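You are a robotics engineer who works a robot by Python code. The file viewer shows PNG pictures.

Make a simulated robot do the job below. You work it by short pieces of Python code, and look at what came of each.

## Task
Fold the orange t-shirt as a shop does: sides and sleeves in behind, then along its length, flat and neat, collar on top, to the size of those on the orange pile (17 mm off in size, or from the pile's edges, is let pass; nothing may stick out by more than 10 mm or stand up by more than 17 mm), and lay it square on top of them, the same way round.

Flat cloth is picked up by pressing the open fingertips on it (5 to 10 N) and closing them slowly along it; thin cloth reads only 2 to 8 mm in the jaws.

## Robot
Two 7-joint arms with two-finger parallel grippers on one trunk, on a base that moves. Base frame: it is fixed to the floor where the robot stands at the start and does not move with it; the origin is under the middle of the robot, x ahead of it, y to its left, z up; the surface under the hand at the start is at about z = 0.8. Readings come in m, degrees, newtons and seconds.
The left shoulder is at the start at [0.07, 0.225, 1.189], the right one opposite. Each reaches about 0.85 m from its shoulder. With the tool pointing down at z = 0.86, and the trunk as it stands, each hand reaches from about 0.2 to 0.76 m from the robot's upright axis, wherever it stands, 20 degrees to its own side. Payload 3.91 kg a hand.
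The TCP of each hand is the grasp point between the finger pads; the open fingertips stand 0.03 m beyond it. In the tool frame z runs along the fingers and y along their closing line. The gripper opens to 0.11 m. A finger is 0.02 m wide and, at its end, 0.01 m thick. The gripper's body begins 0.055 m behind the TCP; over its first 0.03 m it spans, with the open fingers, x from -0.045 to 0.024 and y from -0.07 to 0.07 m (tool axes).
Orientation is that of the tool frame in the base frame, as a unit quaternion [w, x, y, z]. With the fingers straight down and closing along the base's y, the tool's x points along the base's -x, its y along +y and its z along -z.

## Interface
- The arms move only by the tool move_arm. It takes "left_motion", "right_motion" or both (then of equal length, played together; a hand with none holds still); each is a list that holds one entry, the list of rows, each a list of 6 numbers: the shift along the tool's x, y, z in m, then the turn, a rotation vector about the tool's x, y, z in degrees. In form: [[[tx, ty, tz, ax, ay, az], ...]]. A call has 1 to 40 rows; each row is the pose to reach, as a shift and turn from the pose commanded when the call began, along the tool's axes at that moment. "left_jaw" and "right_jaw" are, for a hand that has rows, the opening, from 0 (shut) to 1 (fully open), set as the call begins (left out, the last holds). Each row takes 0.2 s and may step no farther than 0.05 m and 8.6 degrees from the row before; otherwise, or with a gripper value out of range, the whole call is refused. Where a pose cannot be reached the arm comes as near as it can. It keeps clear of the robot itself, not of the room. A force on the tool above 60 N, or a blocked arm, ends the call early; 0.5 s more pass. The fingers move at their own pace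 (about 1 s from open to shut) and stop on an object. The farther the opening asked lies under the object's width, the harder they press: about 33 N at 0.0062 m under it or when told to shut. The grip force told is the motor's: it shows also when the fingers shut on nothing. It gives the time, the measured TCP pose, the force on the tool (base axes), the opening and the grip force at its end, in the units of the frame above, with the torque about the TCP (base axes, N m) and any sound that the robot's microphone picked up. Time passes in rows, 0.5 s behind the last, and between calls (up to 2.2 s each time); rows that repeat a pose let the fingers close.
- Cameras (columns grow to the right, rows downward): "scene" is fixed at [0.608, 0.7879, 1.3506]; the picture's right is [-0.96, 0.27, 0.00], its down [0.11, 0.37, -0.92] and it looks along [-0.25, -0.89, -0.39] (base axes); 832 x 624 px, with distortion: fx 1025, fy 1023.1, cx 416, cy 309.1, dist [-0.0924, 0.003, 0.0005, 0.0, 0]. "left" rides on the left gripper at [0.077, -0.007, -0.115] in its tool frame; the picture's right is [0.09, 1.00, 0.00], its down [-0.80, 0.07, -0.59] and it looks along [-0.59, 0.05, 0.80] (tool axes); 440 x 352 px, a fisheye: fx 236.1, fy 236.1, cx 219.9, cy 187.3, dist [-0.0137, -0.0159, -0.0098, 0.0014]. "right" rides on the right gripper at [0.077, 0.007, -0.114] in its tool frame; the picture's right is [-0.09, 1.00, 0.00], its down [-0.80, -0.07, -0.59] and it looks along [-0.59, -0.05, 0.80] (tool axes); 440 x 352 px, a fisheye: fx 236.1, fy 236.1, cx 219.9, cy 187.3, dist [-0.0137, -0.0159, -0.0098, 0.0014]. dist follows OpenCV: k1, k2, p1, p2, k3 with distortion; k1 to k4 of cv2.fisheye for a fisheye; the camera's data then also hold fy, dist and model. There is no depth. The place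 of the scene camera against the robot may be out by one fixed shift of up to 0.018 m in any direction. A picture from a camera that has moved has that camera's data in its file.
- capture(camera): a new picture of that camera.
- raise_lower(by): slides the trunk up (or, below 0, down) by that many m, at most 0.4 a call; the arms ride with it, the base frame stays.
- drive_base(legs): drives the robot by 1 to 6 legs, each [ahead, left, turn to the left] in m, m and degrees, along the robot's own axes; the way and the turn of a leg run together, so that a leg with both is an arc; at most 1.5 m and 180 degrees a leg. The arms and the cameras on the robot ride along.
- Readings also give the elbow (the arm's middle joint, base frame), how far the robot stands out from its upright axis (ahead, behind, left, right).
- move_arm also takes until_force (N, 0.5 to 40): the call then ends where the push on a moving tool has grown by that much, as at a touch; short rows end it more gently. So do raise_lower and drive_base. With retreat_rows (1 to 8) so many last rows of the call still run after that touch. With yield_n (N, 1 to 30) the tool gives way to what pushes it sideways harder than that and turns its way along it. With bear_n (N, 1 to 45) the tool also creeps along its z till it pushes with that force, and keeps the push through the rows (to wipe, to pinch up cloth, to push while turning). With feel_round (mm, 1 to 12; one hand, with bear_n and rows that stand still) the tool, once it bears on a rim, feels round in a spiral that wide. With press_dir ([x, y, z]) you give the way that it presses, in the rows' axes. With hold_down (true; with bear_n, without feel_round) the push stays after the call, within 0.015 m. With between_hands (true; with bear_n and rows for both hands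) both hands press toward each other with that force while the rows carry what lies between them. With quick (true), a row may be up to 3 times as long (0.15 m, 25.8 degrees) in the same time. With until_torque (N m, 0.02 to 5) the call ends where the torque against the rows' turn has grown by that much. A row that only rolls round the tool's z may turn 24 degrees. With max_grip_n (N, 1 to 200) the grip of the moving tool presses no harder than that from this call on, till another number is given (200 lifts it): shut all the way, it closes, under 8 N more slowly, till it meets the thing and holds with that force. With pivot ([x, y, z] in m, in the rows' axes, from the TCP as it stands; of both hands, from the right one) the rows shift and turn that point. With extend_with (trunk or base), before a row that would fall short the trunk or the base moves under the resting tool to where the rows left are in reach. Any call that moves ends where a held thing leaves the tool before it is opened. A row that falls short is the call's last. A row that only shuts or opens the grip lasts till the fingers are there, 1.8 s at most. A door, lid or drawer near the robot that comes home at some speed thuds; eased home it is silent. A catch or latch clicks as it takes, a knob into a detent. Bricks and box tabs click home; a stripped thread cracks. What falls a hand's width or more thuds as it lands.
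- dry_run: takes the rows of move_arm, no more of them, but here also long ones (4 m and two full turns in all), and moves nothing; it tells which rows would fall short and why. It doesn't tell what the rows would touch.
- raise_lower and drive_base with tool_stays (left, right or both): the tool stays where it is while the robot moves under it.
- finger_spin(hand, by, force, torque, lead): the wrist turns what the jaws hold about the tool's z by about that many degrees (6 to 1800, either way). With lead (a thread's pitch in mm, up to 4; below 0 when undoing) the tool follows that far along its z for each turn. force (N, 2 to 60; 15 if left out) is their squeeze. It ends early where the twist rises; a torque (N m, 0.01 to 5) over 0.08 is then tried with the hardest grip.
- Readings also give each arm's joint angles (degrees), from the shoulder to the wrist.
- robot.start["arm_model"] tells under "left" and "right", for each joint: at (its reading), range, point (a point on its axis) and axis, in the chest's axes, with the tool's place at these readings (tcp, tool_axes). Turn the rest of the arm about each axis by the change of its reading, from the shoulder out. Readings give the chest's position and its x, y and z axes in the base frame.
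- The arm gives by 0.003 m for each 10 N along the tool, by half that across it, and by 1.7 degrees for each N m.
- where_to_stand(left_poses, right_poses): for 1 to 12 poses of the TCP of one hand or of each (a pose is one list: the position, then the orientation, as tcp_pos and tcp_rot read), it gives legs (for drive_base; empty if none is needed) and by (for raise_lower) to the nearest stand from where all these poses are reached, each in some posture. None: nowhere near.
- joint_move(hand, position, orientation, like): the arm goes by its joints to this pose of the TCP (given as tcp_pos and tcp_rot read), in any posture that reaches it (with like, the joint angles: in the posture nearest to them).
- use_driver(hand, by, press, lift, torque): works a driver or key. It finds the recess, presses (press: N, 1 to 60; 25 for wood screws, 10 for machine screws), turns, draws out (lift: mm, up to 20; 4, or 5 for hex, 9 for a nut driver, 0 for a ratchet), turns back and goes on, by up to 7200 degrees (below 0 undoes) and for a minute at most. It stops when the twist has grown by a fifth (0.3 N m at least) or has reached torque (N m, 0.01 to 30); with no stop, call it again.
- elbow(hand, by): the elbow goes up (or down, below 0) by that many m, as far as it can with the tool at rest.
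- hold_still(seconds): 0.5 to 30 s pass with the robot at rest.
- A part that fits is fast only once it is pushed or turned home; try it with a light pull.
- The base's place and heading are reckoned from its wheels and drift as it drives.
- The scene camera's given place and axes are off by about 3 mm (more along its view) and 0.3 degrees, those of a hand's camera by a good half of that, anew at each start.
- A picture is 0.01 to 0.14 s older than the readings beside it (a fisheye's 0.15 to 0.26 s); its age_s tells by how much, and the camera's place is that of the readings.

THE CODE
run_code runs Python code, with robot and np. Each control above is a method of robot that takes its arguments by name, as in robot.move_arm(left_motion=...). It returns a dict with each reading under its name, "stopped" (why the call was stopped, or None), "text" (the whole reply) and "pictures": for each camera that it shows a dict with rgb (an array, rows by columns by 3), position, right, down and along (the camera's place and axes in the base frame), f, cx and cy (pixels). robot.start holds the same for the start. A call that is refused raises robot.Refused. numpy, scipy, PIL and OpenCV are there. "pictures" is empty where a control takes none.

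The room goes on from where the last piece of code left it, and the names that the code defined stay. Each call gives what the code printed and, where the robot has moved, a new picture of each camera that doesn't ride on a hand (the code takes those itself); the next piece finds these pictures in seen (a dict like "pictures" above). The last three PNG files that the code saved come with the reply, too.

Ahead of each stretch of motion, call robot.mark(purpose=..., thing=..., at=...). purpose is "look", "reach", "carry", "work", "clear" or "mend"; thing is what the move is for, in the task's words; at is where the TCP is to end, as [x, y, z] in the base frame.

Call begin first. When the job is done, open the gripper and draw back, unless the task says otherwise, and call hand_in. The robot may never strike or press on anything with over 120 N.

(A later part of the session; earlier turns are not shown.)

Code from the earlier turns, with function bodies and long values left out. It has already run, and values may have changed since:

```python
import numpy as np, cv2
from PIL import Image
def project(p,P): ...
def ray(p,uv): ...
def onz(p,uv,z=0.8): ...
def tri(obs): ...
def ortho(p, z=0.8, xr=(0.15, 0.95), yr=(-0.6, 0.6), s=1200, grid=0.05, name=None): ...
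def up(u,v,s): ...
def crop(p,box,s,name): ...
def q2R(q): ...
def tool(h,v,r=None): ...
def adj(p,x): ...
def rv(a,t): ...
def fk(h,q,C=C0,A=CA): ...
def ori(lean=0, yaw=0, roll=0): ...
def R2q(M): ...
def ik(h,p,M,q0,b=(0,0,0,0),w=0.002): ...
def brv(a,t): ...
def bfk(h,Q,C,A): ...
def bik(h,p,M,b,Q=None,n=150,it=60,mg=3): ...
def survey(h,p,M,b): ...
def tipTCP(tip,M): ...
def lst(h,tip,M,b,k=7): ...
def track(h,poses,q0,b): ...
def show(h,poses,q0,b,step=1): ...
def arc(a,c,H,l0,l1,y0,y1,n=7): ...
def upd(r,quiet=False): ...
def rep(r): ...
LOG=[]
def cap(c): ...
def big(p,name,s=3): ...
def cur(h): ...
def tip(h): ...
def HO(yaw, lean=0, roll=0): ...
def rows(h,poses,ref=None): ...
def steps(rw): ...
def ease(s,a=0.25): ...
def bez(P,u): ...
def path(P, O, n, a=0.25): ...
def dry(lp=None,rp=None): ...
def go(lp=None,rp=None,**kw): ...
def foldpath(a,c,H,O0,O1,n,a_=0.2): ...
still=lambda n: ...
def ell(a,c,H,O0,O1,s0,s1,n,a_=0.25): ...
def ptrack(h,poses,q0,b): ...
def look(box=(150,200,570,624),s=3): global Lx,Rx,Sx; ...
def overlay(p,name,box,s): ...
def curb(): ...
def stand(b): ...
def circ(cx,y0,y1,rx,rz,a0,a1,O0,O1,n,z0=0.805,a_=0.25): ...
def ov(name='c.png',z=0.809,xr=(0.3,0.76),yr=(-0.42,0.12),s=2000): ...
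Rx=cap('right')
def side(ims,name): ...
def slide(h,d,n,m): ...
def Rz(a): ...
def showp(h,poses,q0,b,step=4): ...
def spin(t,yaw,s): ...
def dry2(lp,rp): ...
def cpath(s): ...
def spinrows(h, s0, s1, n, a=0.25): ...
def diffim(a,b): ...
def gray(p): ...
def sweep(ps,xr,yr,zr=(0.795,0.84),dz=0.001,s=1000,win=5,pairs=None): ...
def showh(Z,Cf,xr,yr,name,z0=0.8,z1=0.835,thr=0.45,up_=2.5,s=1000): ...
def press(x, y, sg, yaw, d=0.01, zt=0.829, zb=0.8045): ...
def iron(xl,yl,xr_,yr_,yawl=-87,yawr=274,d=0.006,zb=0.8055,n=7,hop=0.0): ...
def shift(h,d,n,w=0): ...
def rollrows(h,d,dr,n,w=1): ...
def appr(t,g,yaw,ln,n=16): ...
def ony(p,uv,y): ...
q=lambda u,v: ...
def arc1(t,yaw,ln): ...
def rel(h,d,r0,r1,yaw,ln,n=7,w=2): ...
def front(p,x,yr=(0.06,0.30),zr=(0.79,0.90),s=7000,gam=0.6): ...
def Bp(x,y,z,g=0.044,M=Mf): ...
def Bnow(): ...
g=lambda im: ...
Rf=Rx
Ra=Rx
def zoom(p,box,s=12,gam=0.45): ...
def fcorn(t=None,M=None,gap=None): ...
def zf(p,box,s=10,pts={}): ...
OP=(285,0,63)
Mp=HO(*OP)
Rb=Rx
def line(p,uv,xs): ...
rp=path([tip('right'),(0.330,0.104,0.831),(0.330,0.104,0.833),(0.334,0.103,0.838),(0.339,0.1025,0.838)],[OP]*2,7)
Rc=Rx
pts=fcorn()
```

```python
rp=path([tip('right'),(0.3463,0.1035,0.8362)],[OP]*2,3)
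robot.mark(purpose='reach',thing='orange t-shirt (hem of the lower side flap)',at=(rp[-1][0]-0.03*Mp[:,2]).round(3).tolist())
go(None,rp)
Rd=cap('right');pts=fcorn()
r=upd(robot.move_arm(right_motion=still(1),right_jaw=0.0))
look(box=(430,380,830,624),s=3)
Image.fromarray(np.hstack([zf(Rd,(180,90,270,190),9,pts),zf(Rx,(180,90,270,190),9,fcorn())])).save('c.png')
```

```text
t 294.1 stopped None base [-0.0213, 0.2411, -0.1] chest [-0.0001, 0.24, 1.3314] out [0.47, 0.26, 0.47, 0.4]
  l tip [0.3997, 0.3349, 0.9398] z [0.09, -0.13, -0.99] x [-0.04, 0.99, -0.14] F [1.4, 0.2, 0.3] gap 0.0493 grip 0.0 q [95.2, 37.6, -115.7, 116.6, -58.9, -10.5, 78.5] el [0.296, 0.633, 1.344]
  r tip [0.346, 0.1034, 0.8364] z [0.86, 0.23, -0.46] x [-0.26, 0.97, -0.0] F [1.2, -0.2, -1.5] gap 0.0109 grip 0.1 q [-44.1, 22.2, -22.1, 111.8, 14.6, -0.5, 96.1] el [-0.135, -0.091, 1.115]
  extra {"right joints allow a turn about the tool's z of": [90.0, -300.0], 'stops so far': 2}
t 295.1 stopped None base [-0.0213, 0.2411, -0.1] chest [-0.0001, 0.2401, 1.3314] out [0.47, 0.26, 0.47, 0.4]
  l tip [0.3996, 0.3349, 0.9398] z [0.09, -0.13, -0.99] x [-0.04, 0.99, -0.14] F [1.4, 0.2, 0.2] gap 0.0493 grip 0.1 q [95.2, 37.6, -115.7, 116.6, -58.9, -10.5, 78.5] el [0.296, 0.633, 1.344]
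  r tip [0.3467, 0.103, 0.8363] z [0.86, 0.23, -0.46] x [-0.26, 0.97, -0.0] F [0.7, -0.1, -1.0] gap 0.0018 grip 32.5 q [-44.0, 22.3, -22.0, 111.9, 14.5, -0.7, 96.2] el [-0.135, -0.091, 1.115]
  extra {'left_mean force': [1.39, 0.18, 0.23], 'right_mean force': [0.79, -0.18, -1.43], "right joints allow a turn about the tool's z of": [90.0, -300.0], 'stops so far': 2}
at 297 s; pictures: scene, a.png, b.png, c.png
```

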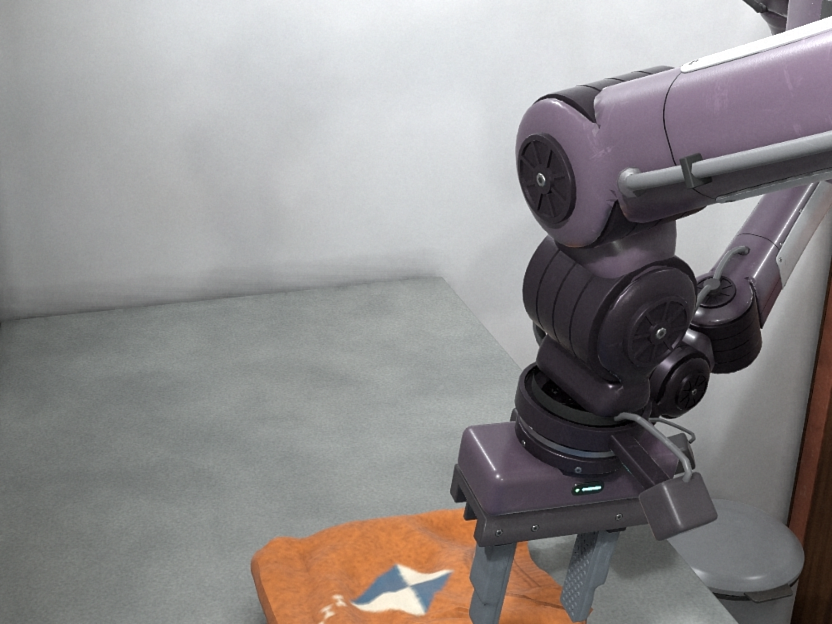

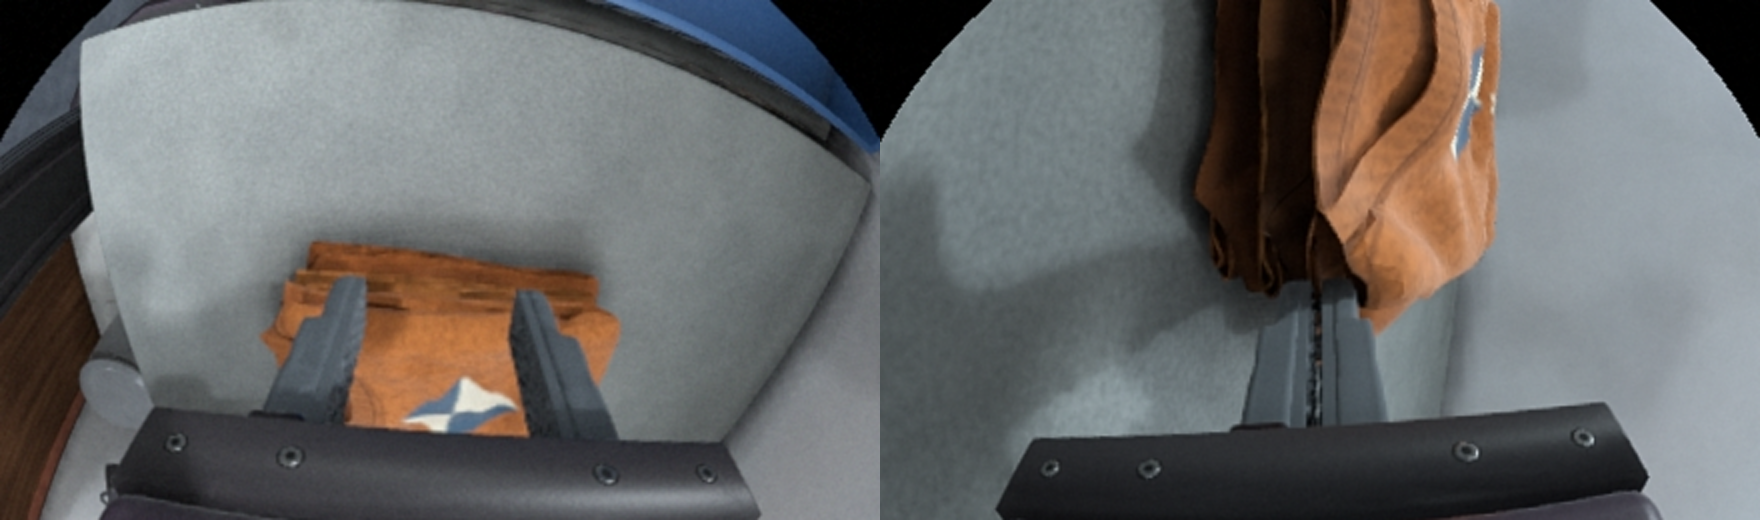

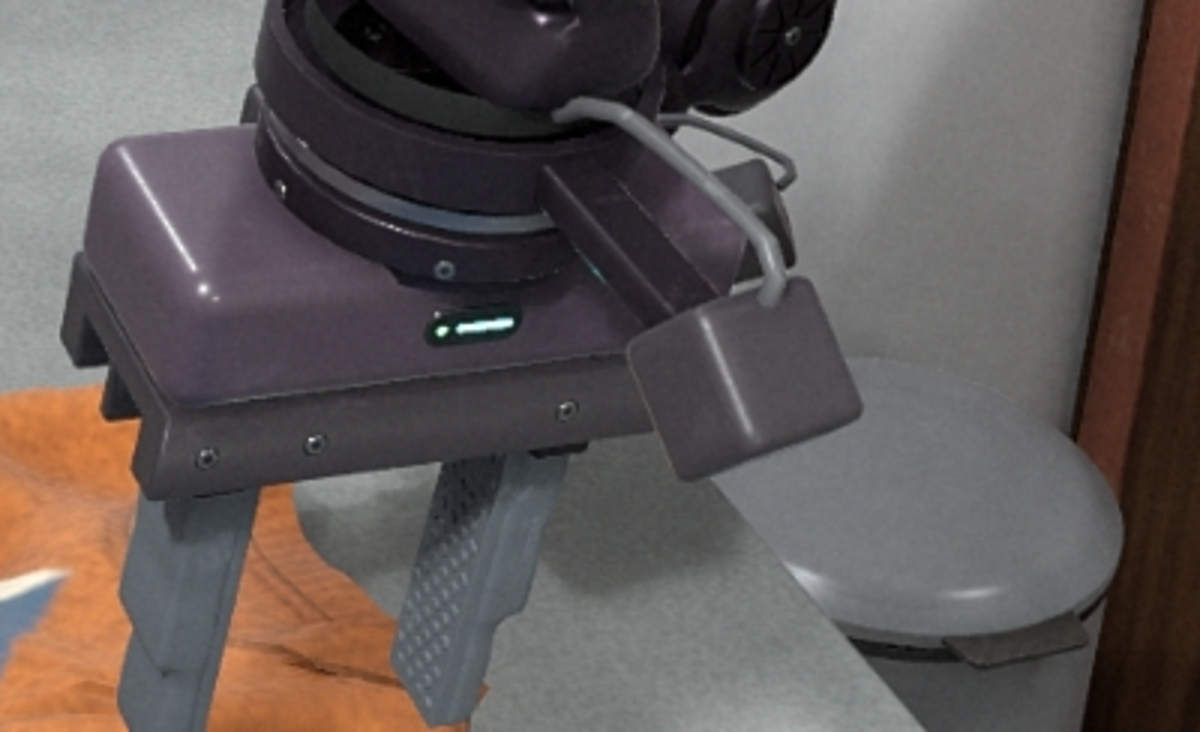

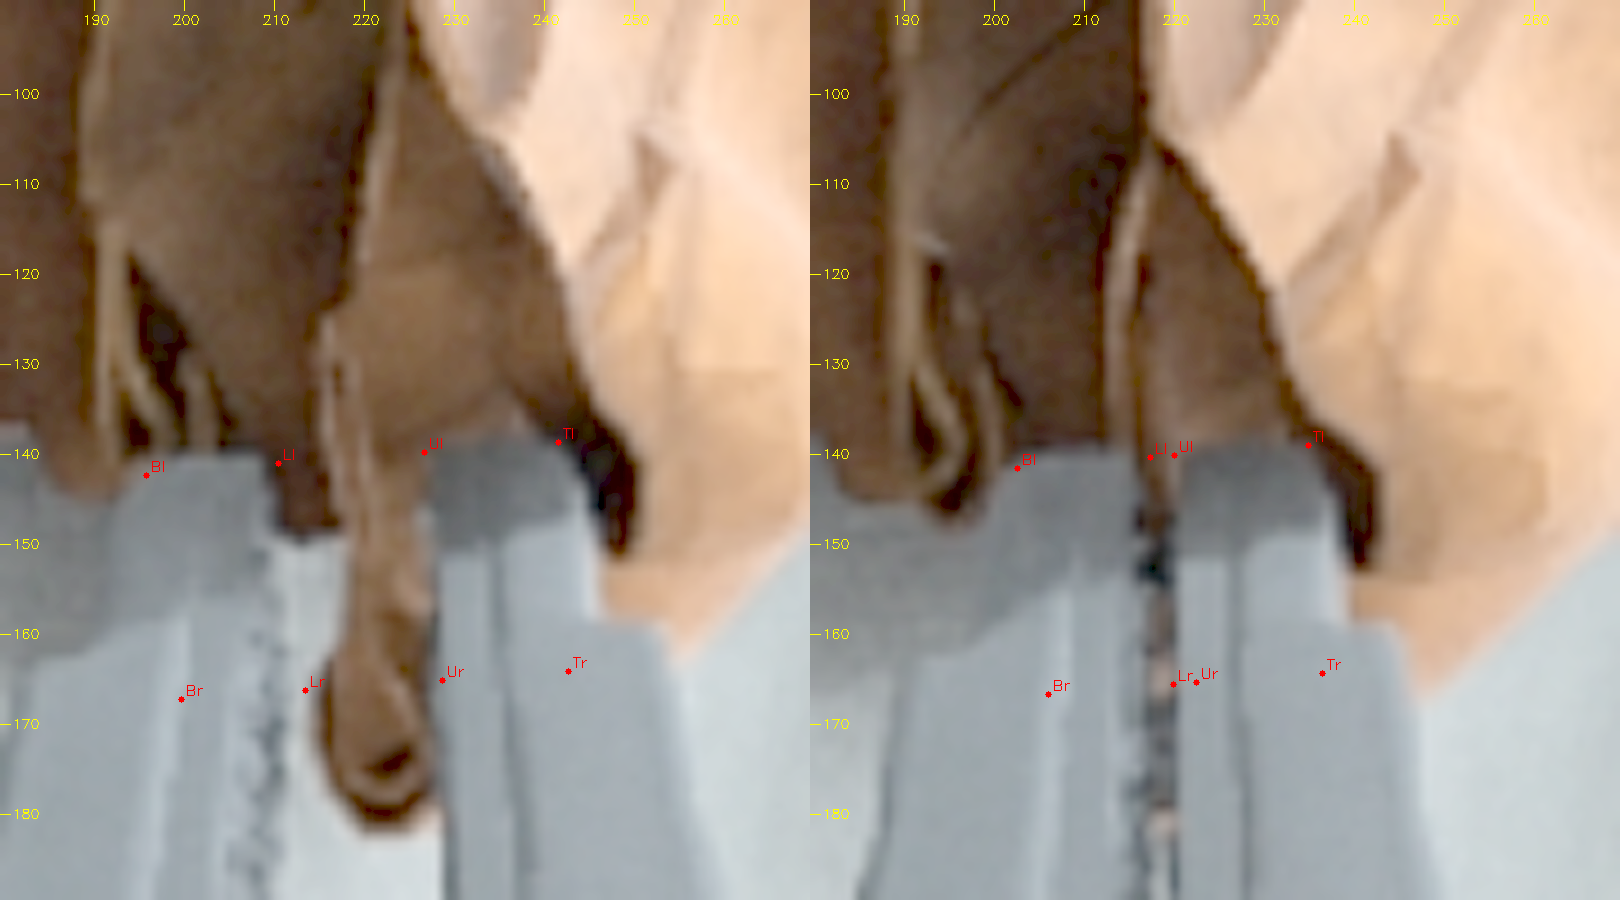

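```python
Re=Rx
rp=path([tip('right'),(0.346,0.104,0.847),(0.348,0.117,0.848)],[OP]*2,6)
robot.mark(purpose='work',thing='orange t-shirt: draw the lower side flap inward',at=(rp[-1][0]-0.03*Mp[:,2]).round(3).tolist())
go(None,rp)
look(box=(430,380,830,624),s=3)
Image.fromarray(zf(Rx,(160,70,290,190),9,fcorn())).save('c.png')
```

```text
t 299.4 stopped None base [-0.0213, 0.2411, -0.1] chest [-0.0002, 0.2401, 1.3314] out [0.47, 0.26, 0.47, 0.4]
  l tip [0.3996, 0.3349, 0.9398] z [0.09, -0.13, -0.99] x [-0.04, 0.99, -0.14] F [1.4, 0.2, 0.2] gap 0.0493 grip 0.1 q [95.2, 37.6, -115.7, 116.6, -58.9, -10.5, 78.5] el [0.296, 0.633, 1.344]
  r tip [0.3474, 0.117, 0.8481] z [0.86, 0.23, -0.45] x [-0.26, 0.97, -0.0] F [-0.2, -3.0, -2.9] gap 0.0018 grip 32.9 q [-44.3, 21.0, -23.4, 113.6, 15.5, -1.6, 94.1] el [-0.138, -0.085, 1.114]
  extra {"right joints allow a turn about the tool's z of": [90.0, -290.0], 'stops so far': 2}
at 299 s; pictures: scene, a.png, b.png, c.png
```

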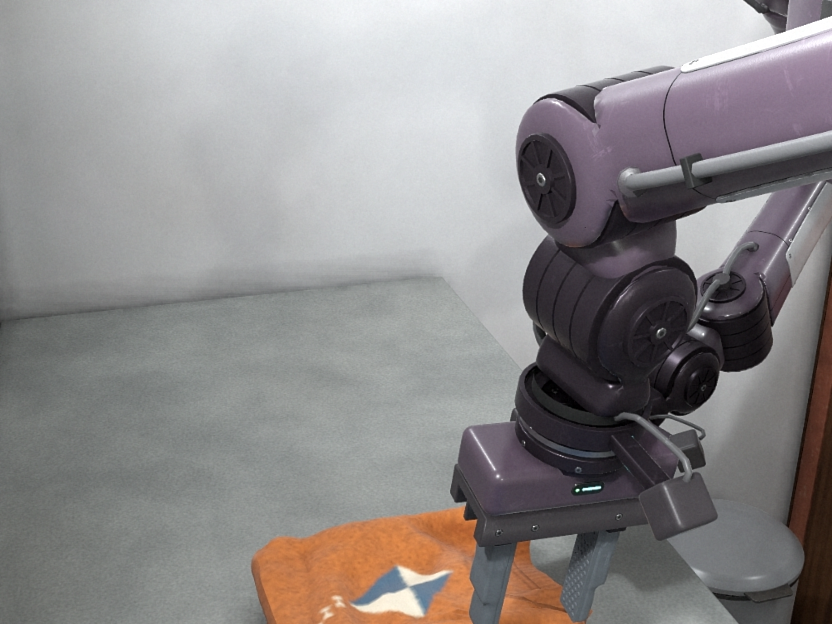

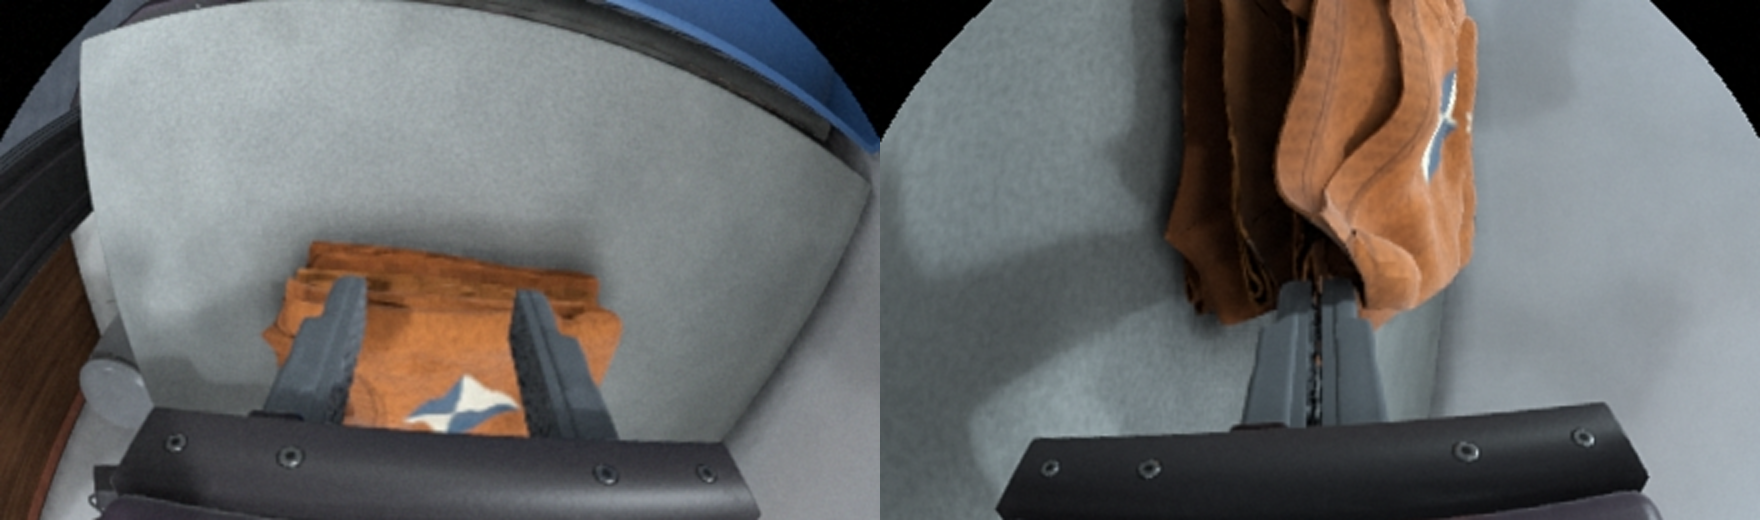

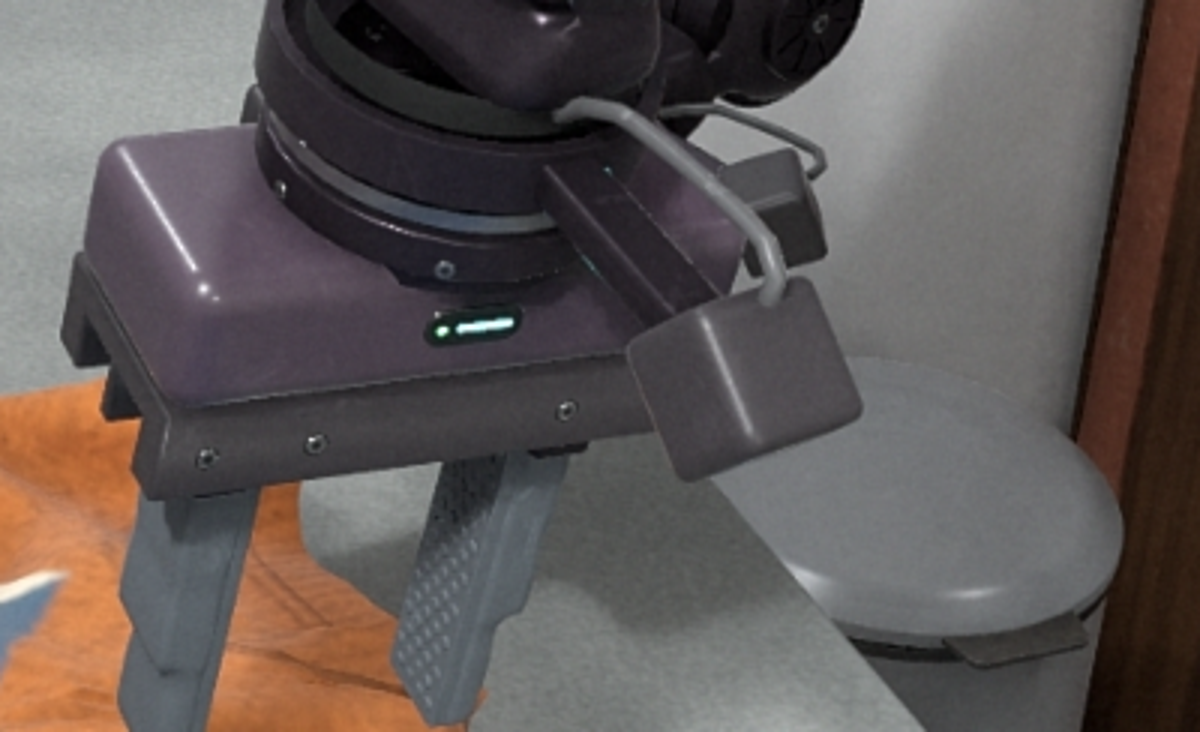

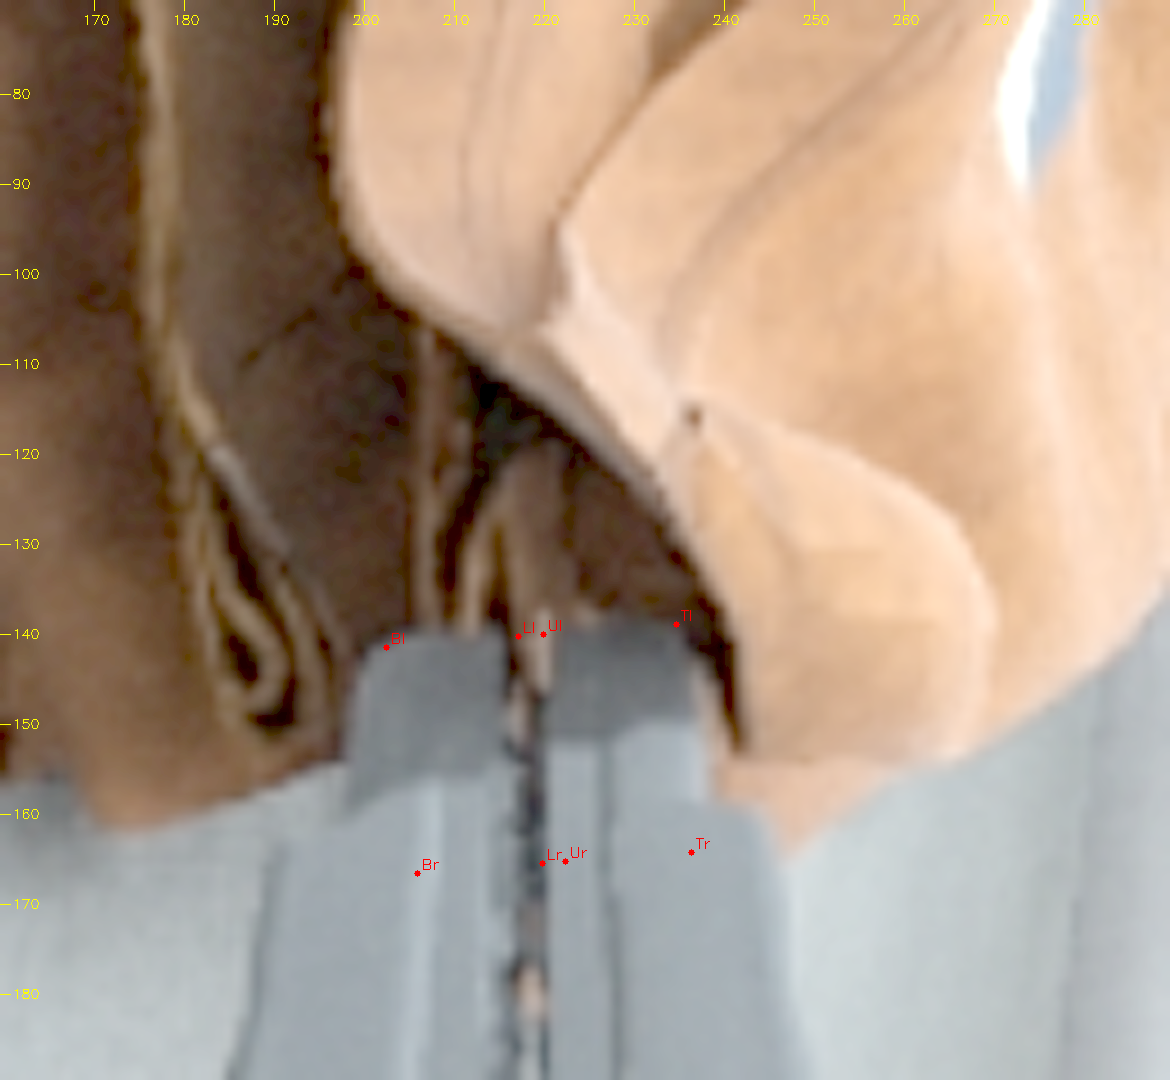

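```python
pts={'pile':(0.3164,0.134,0.8232),'F':(0.3357,0.126,0.8357),'sc':(0.3415,0.1018,0.8256),'body':(0.343,0.131,0.835)}
X=tri([(Rb,(189.5,87)),(Rc,(161,95))]);print(X);pts['low']=X[0]
Image.fromarray(np.hstack([zf(p,(135,70,255,190),7,pts) for p in (Rc,Rx)])).save('c.png')
```

```text
(array([0.31916735, 0.14383296, 0.80340026]), [0.0006, 0.0006])
at 299 s; pictures: c.png
```

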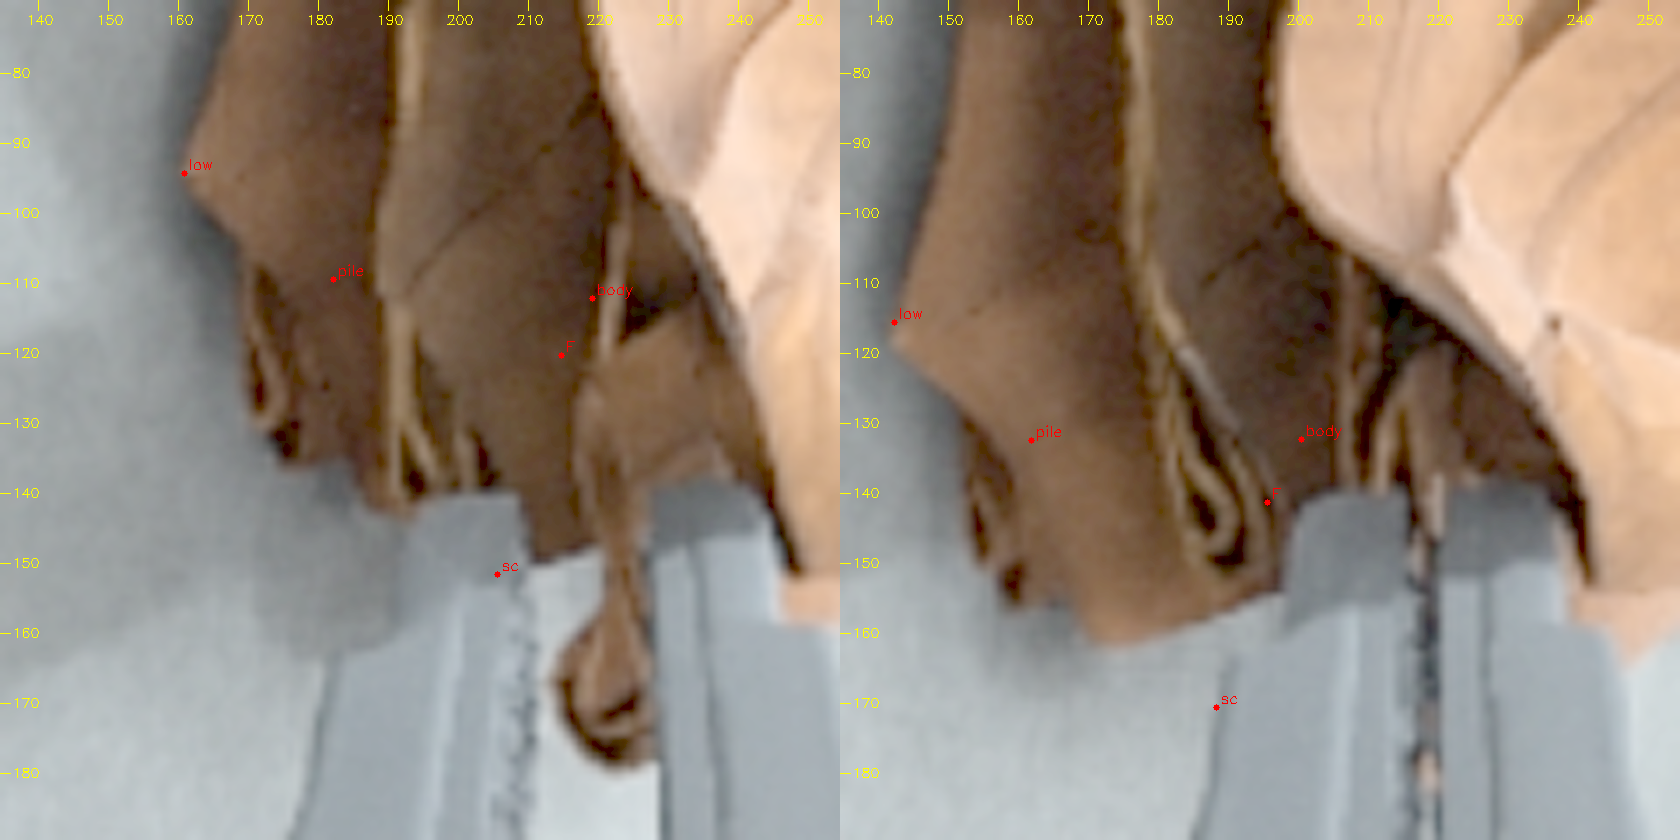

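```python
LL=[l for l in LOG if l[0]=='left']
print([(l[1]) for l in LL[-14:]])
Image.fromarray(np.vstack([zoom(l[2],(120,110,320,200),7,0.6) for l in (LL[-5],LL[-1])])).save('a.png')
print(LL[-5][2]['position'],LL[-1][2]['position'])
Image.fromarray(np.vstack([g(front(p,0.325,yr=(0.07,0.25),zr=(0.795,0.875),s=7000,gam=0.9)) for p in (Rb,Rx)])).save('b.png')
```

```text
[261.5, 263.4, 267.1, 272.1, 276.4, 278.5, 280.8, 282.3, 285.7, 289.3, 291.6, 293.3, 295.1, 299.4]
[0.3748 0.4305 1.0713] [0.3748 0.4302 1.0714]
at 299 s; pictures: a.png, b.png
```

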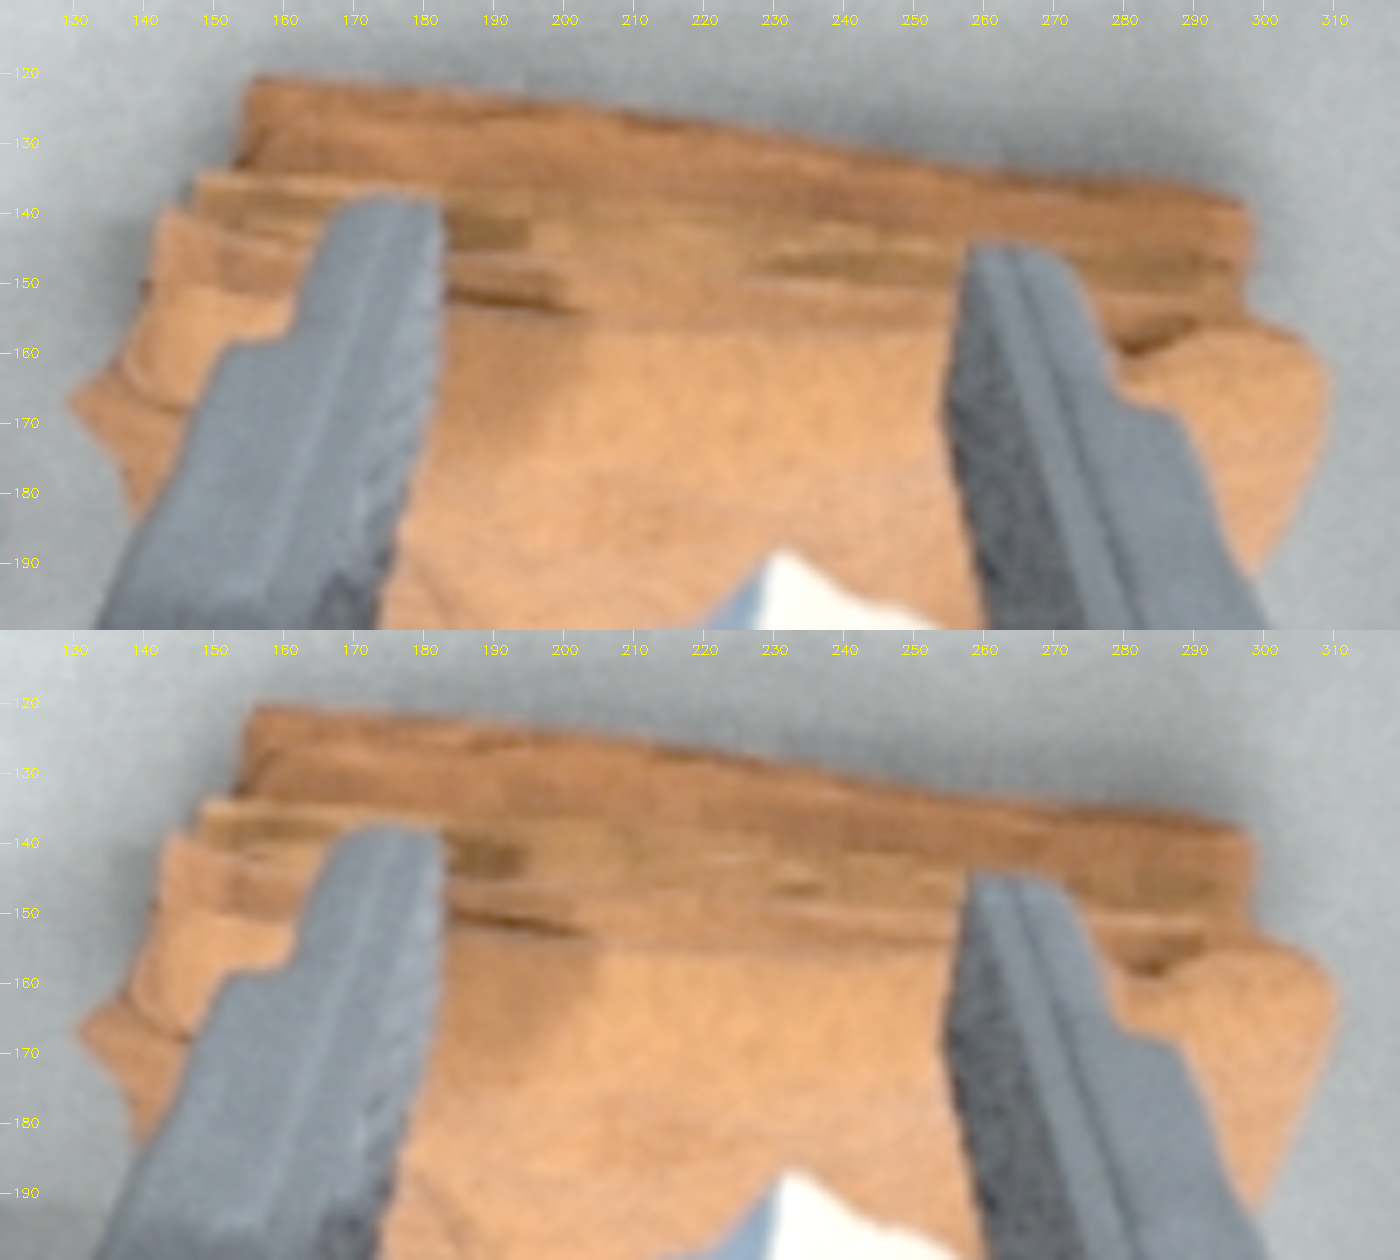

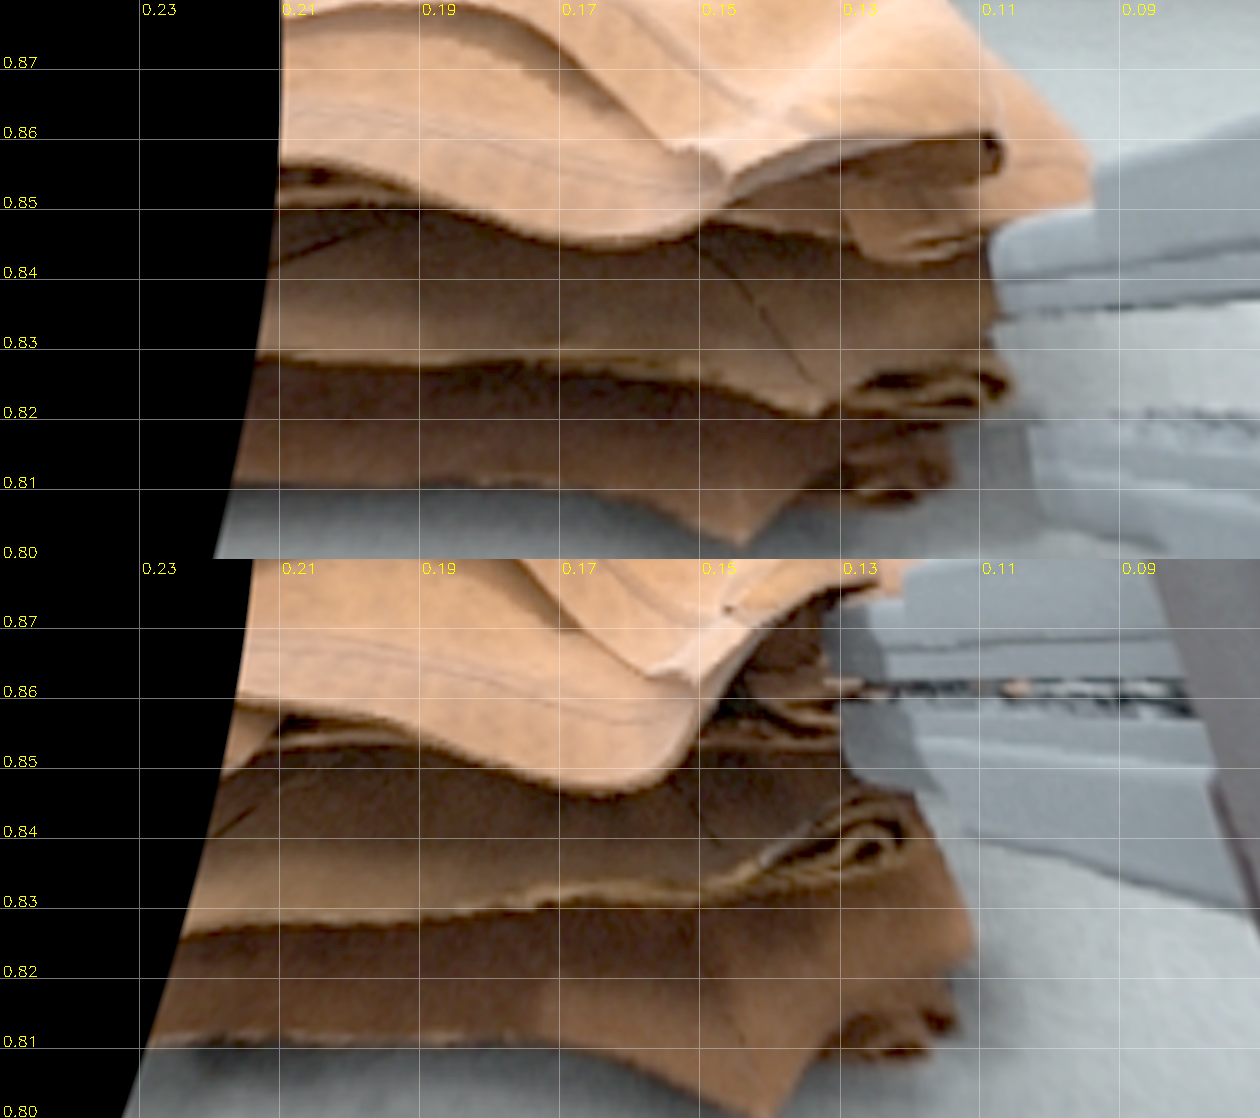

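```python
Rp=Rx
rp=path([tip('right'),(0.346,0.114,0.852),(0.345,0.115,0.860)],[OP]*2,5)
robot.mark(purpose='work',thing='orange t-shirt: draw the lower side flap inward',at=(rp[-1][0]-0.03*Mp[:,2]).round(3).tolist())
go(None,rp)
look(box=(230,430,630,624),s=3)
Image.fromarray(np.vstack([g(front(p,0.33,yr=(0.07,0.25),zr=(0.795,0.885),s=7000,gam=0.9)) for p in (Rp,Rx)])).save('c.png')
```

```text
t 300.6 stopped None base [-0.0213, 0.2411, -0.1] chest [-0.0001, 0.2401, 1.3314] out [0.47, 0.26, 0.47, 0.4]
  l tip [0.3997, 0.3349, 0.9398] z [0.09, -0.13, -0.99] x [-0.04, 0.99, -0.14] F [1.4, 0.1, 0.2] gap 0.0493 grip 0.0 q [95.2, 37.6, -115.7, 116.6, -58.9, -10.5, 78.5] el [0.296, 0.633, 1.344]
  r tip [0.3457, 0.1153, 0.8598] z [0.86, 0.23, -0.46] x [-0.26, 0.97, 0.0] F [-0.2, -1.5, -3.9] gap 0.0018 grip 32.8 q [-45.7, 21.8, -22.8, 116.5, 15.4, -3.5, 94.2] el [-0.142, -0.089, 1.12]
  extra {"right joints allow a turn about the tool's z of": [90.0, -290.0], 'stops so far': 2}
at 301 s; pictures: scene, a.png, b.png, c.png
```

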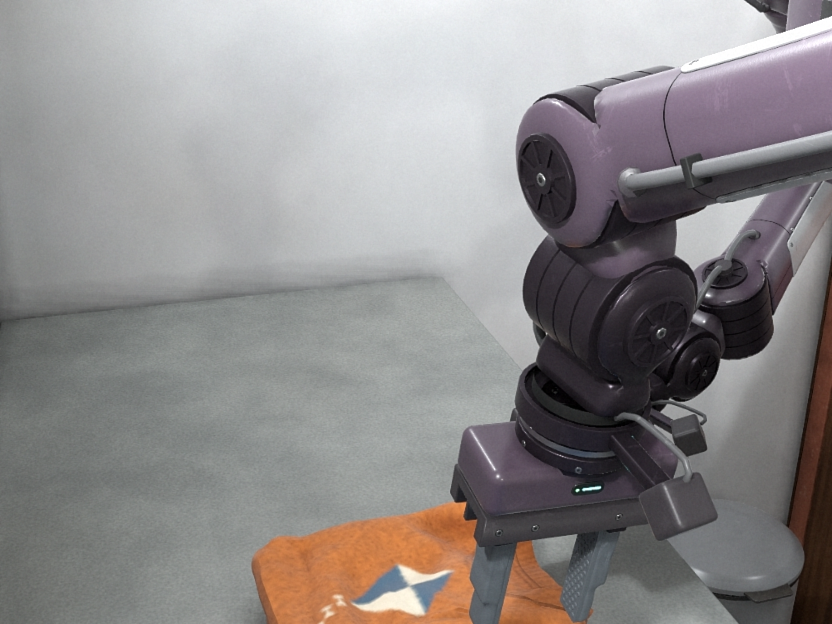

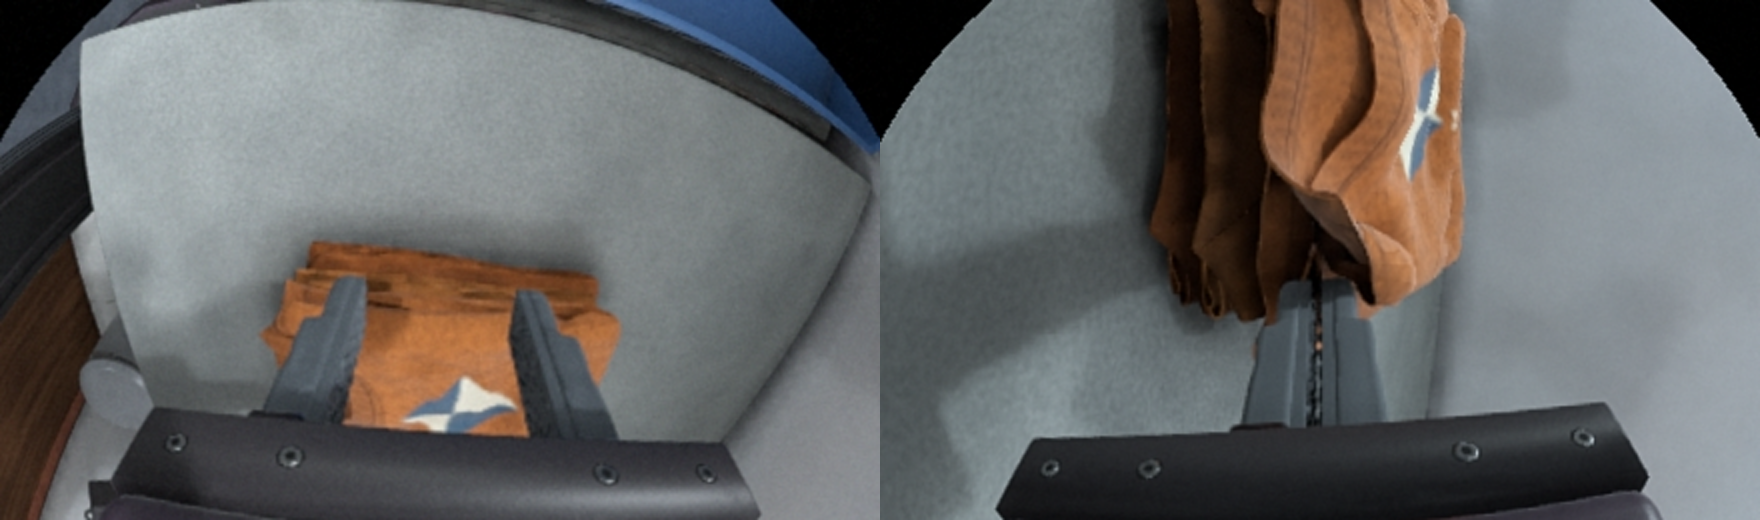

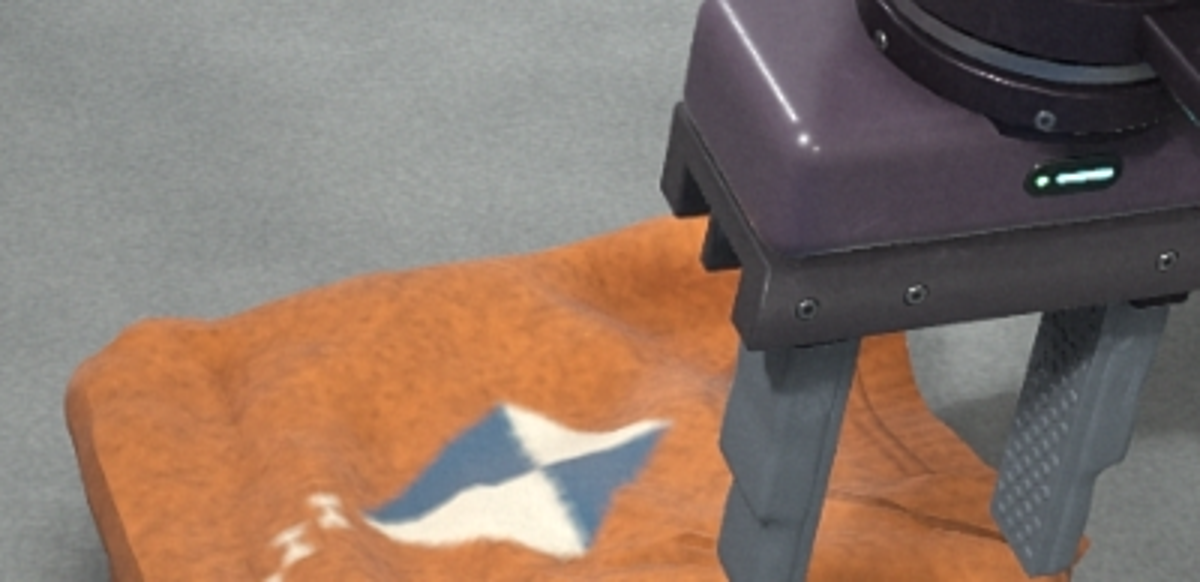

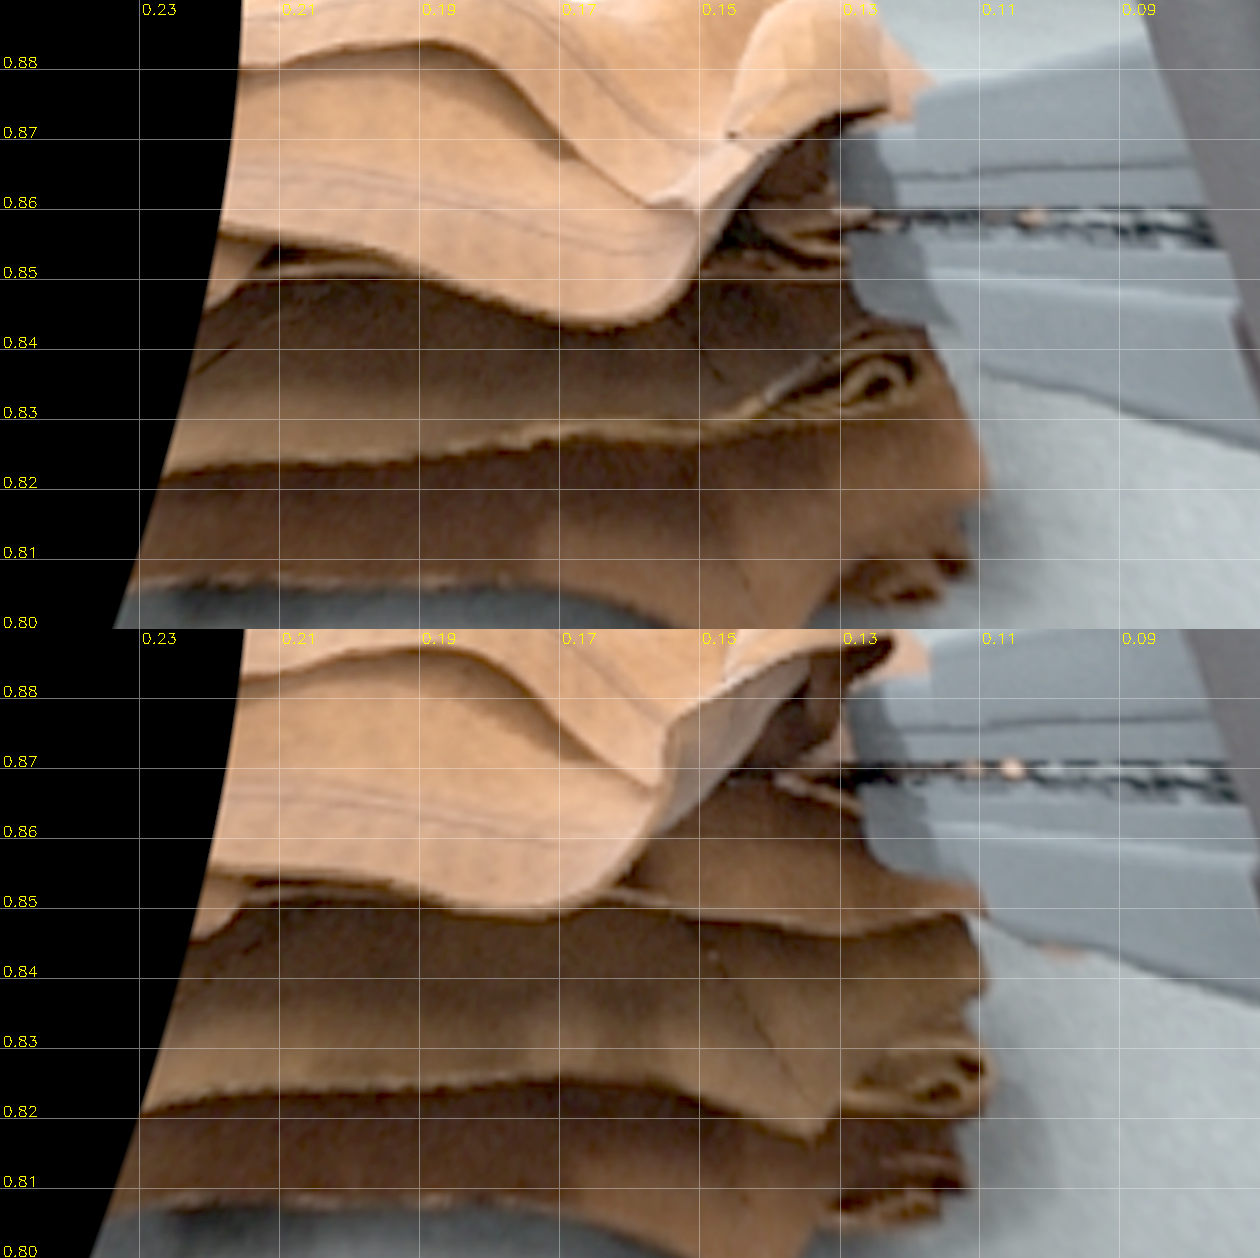

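```python
Rp=Rx
rp=path([tip('right'),(0.347,0.135,0.859),(0.349,0.148,0.852)],[OP]*2,10)
robot.mark(purpose='work',thing='orange t-shirt: draw the lower side flap inward',at=(rp[-1][0]-0.03*Mp[:,2]).round(3).tolist())
go(None,rp)
look(box=(230,430,630,624),s=3)
Image.fromarray(np.vstack([g(front(p,0.34,yr=(0.07,0.25),zr=(0.795,0.885),s=7000,gam=0.9)) for p in (Rp,Rx)])).save('c.png')
```

```text
t 303.1 stopped None base [-0.0213, 0.2411, -0.1] chest [0.0, 0.2403, 1.3314] out [0.47, 0.26, 0.47, 0.38]
  l tip [0.3997, 0.335, 0.9398] z [0.09, -0.13, -0.99] x [-0.04, 0.99, -0.14] F [1.4, 0.2, 0.2] gap 0.0493 grip 0.1 q [95.2, 37.6, -115.7, 116.6, -58.9, -10.5, 78.5] el [0.296, 0.633, 1.344]
  r tip [0.3488, 0.1478, 0.8522] z [0.86, 0.24, -0.45] x [-0.26, 0.96, -0.0] F [2.5, -1.0, -0.2] gap 0.0018 grip 32.9 q [-42.8, 17.5, -26.8, 113.4, 17.0, -3.1, 89.8] el [-0.137, -0.066, 1.106]
  extra {"right joints allow a turn about the tool's z of": [100.0, -290.0], 'stops so far': 2}
at 305 s; pictures: scene, a.png, b.png, c.png
```

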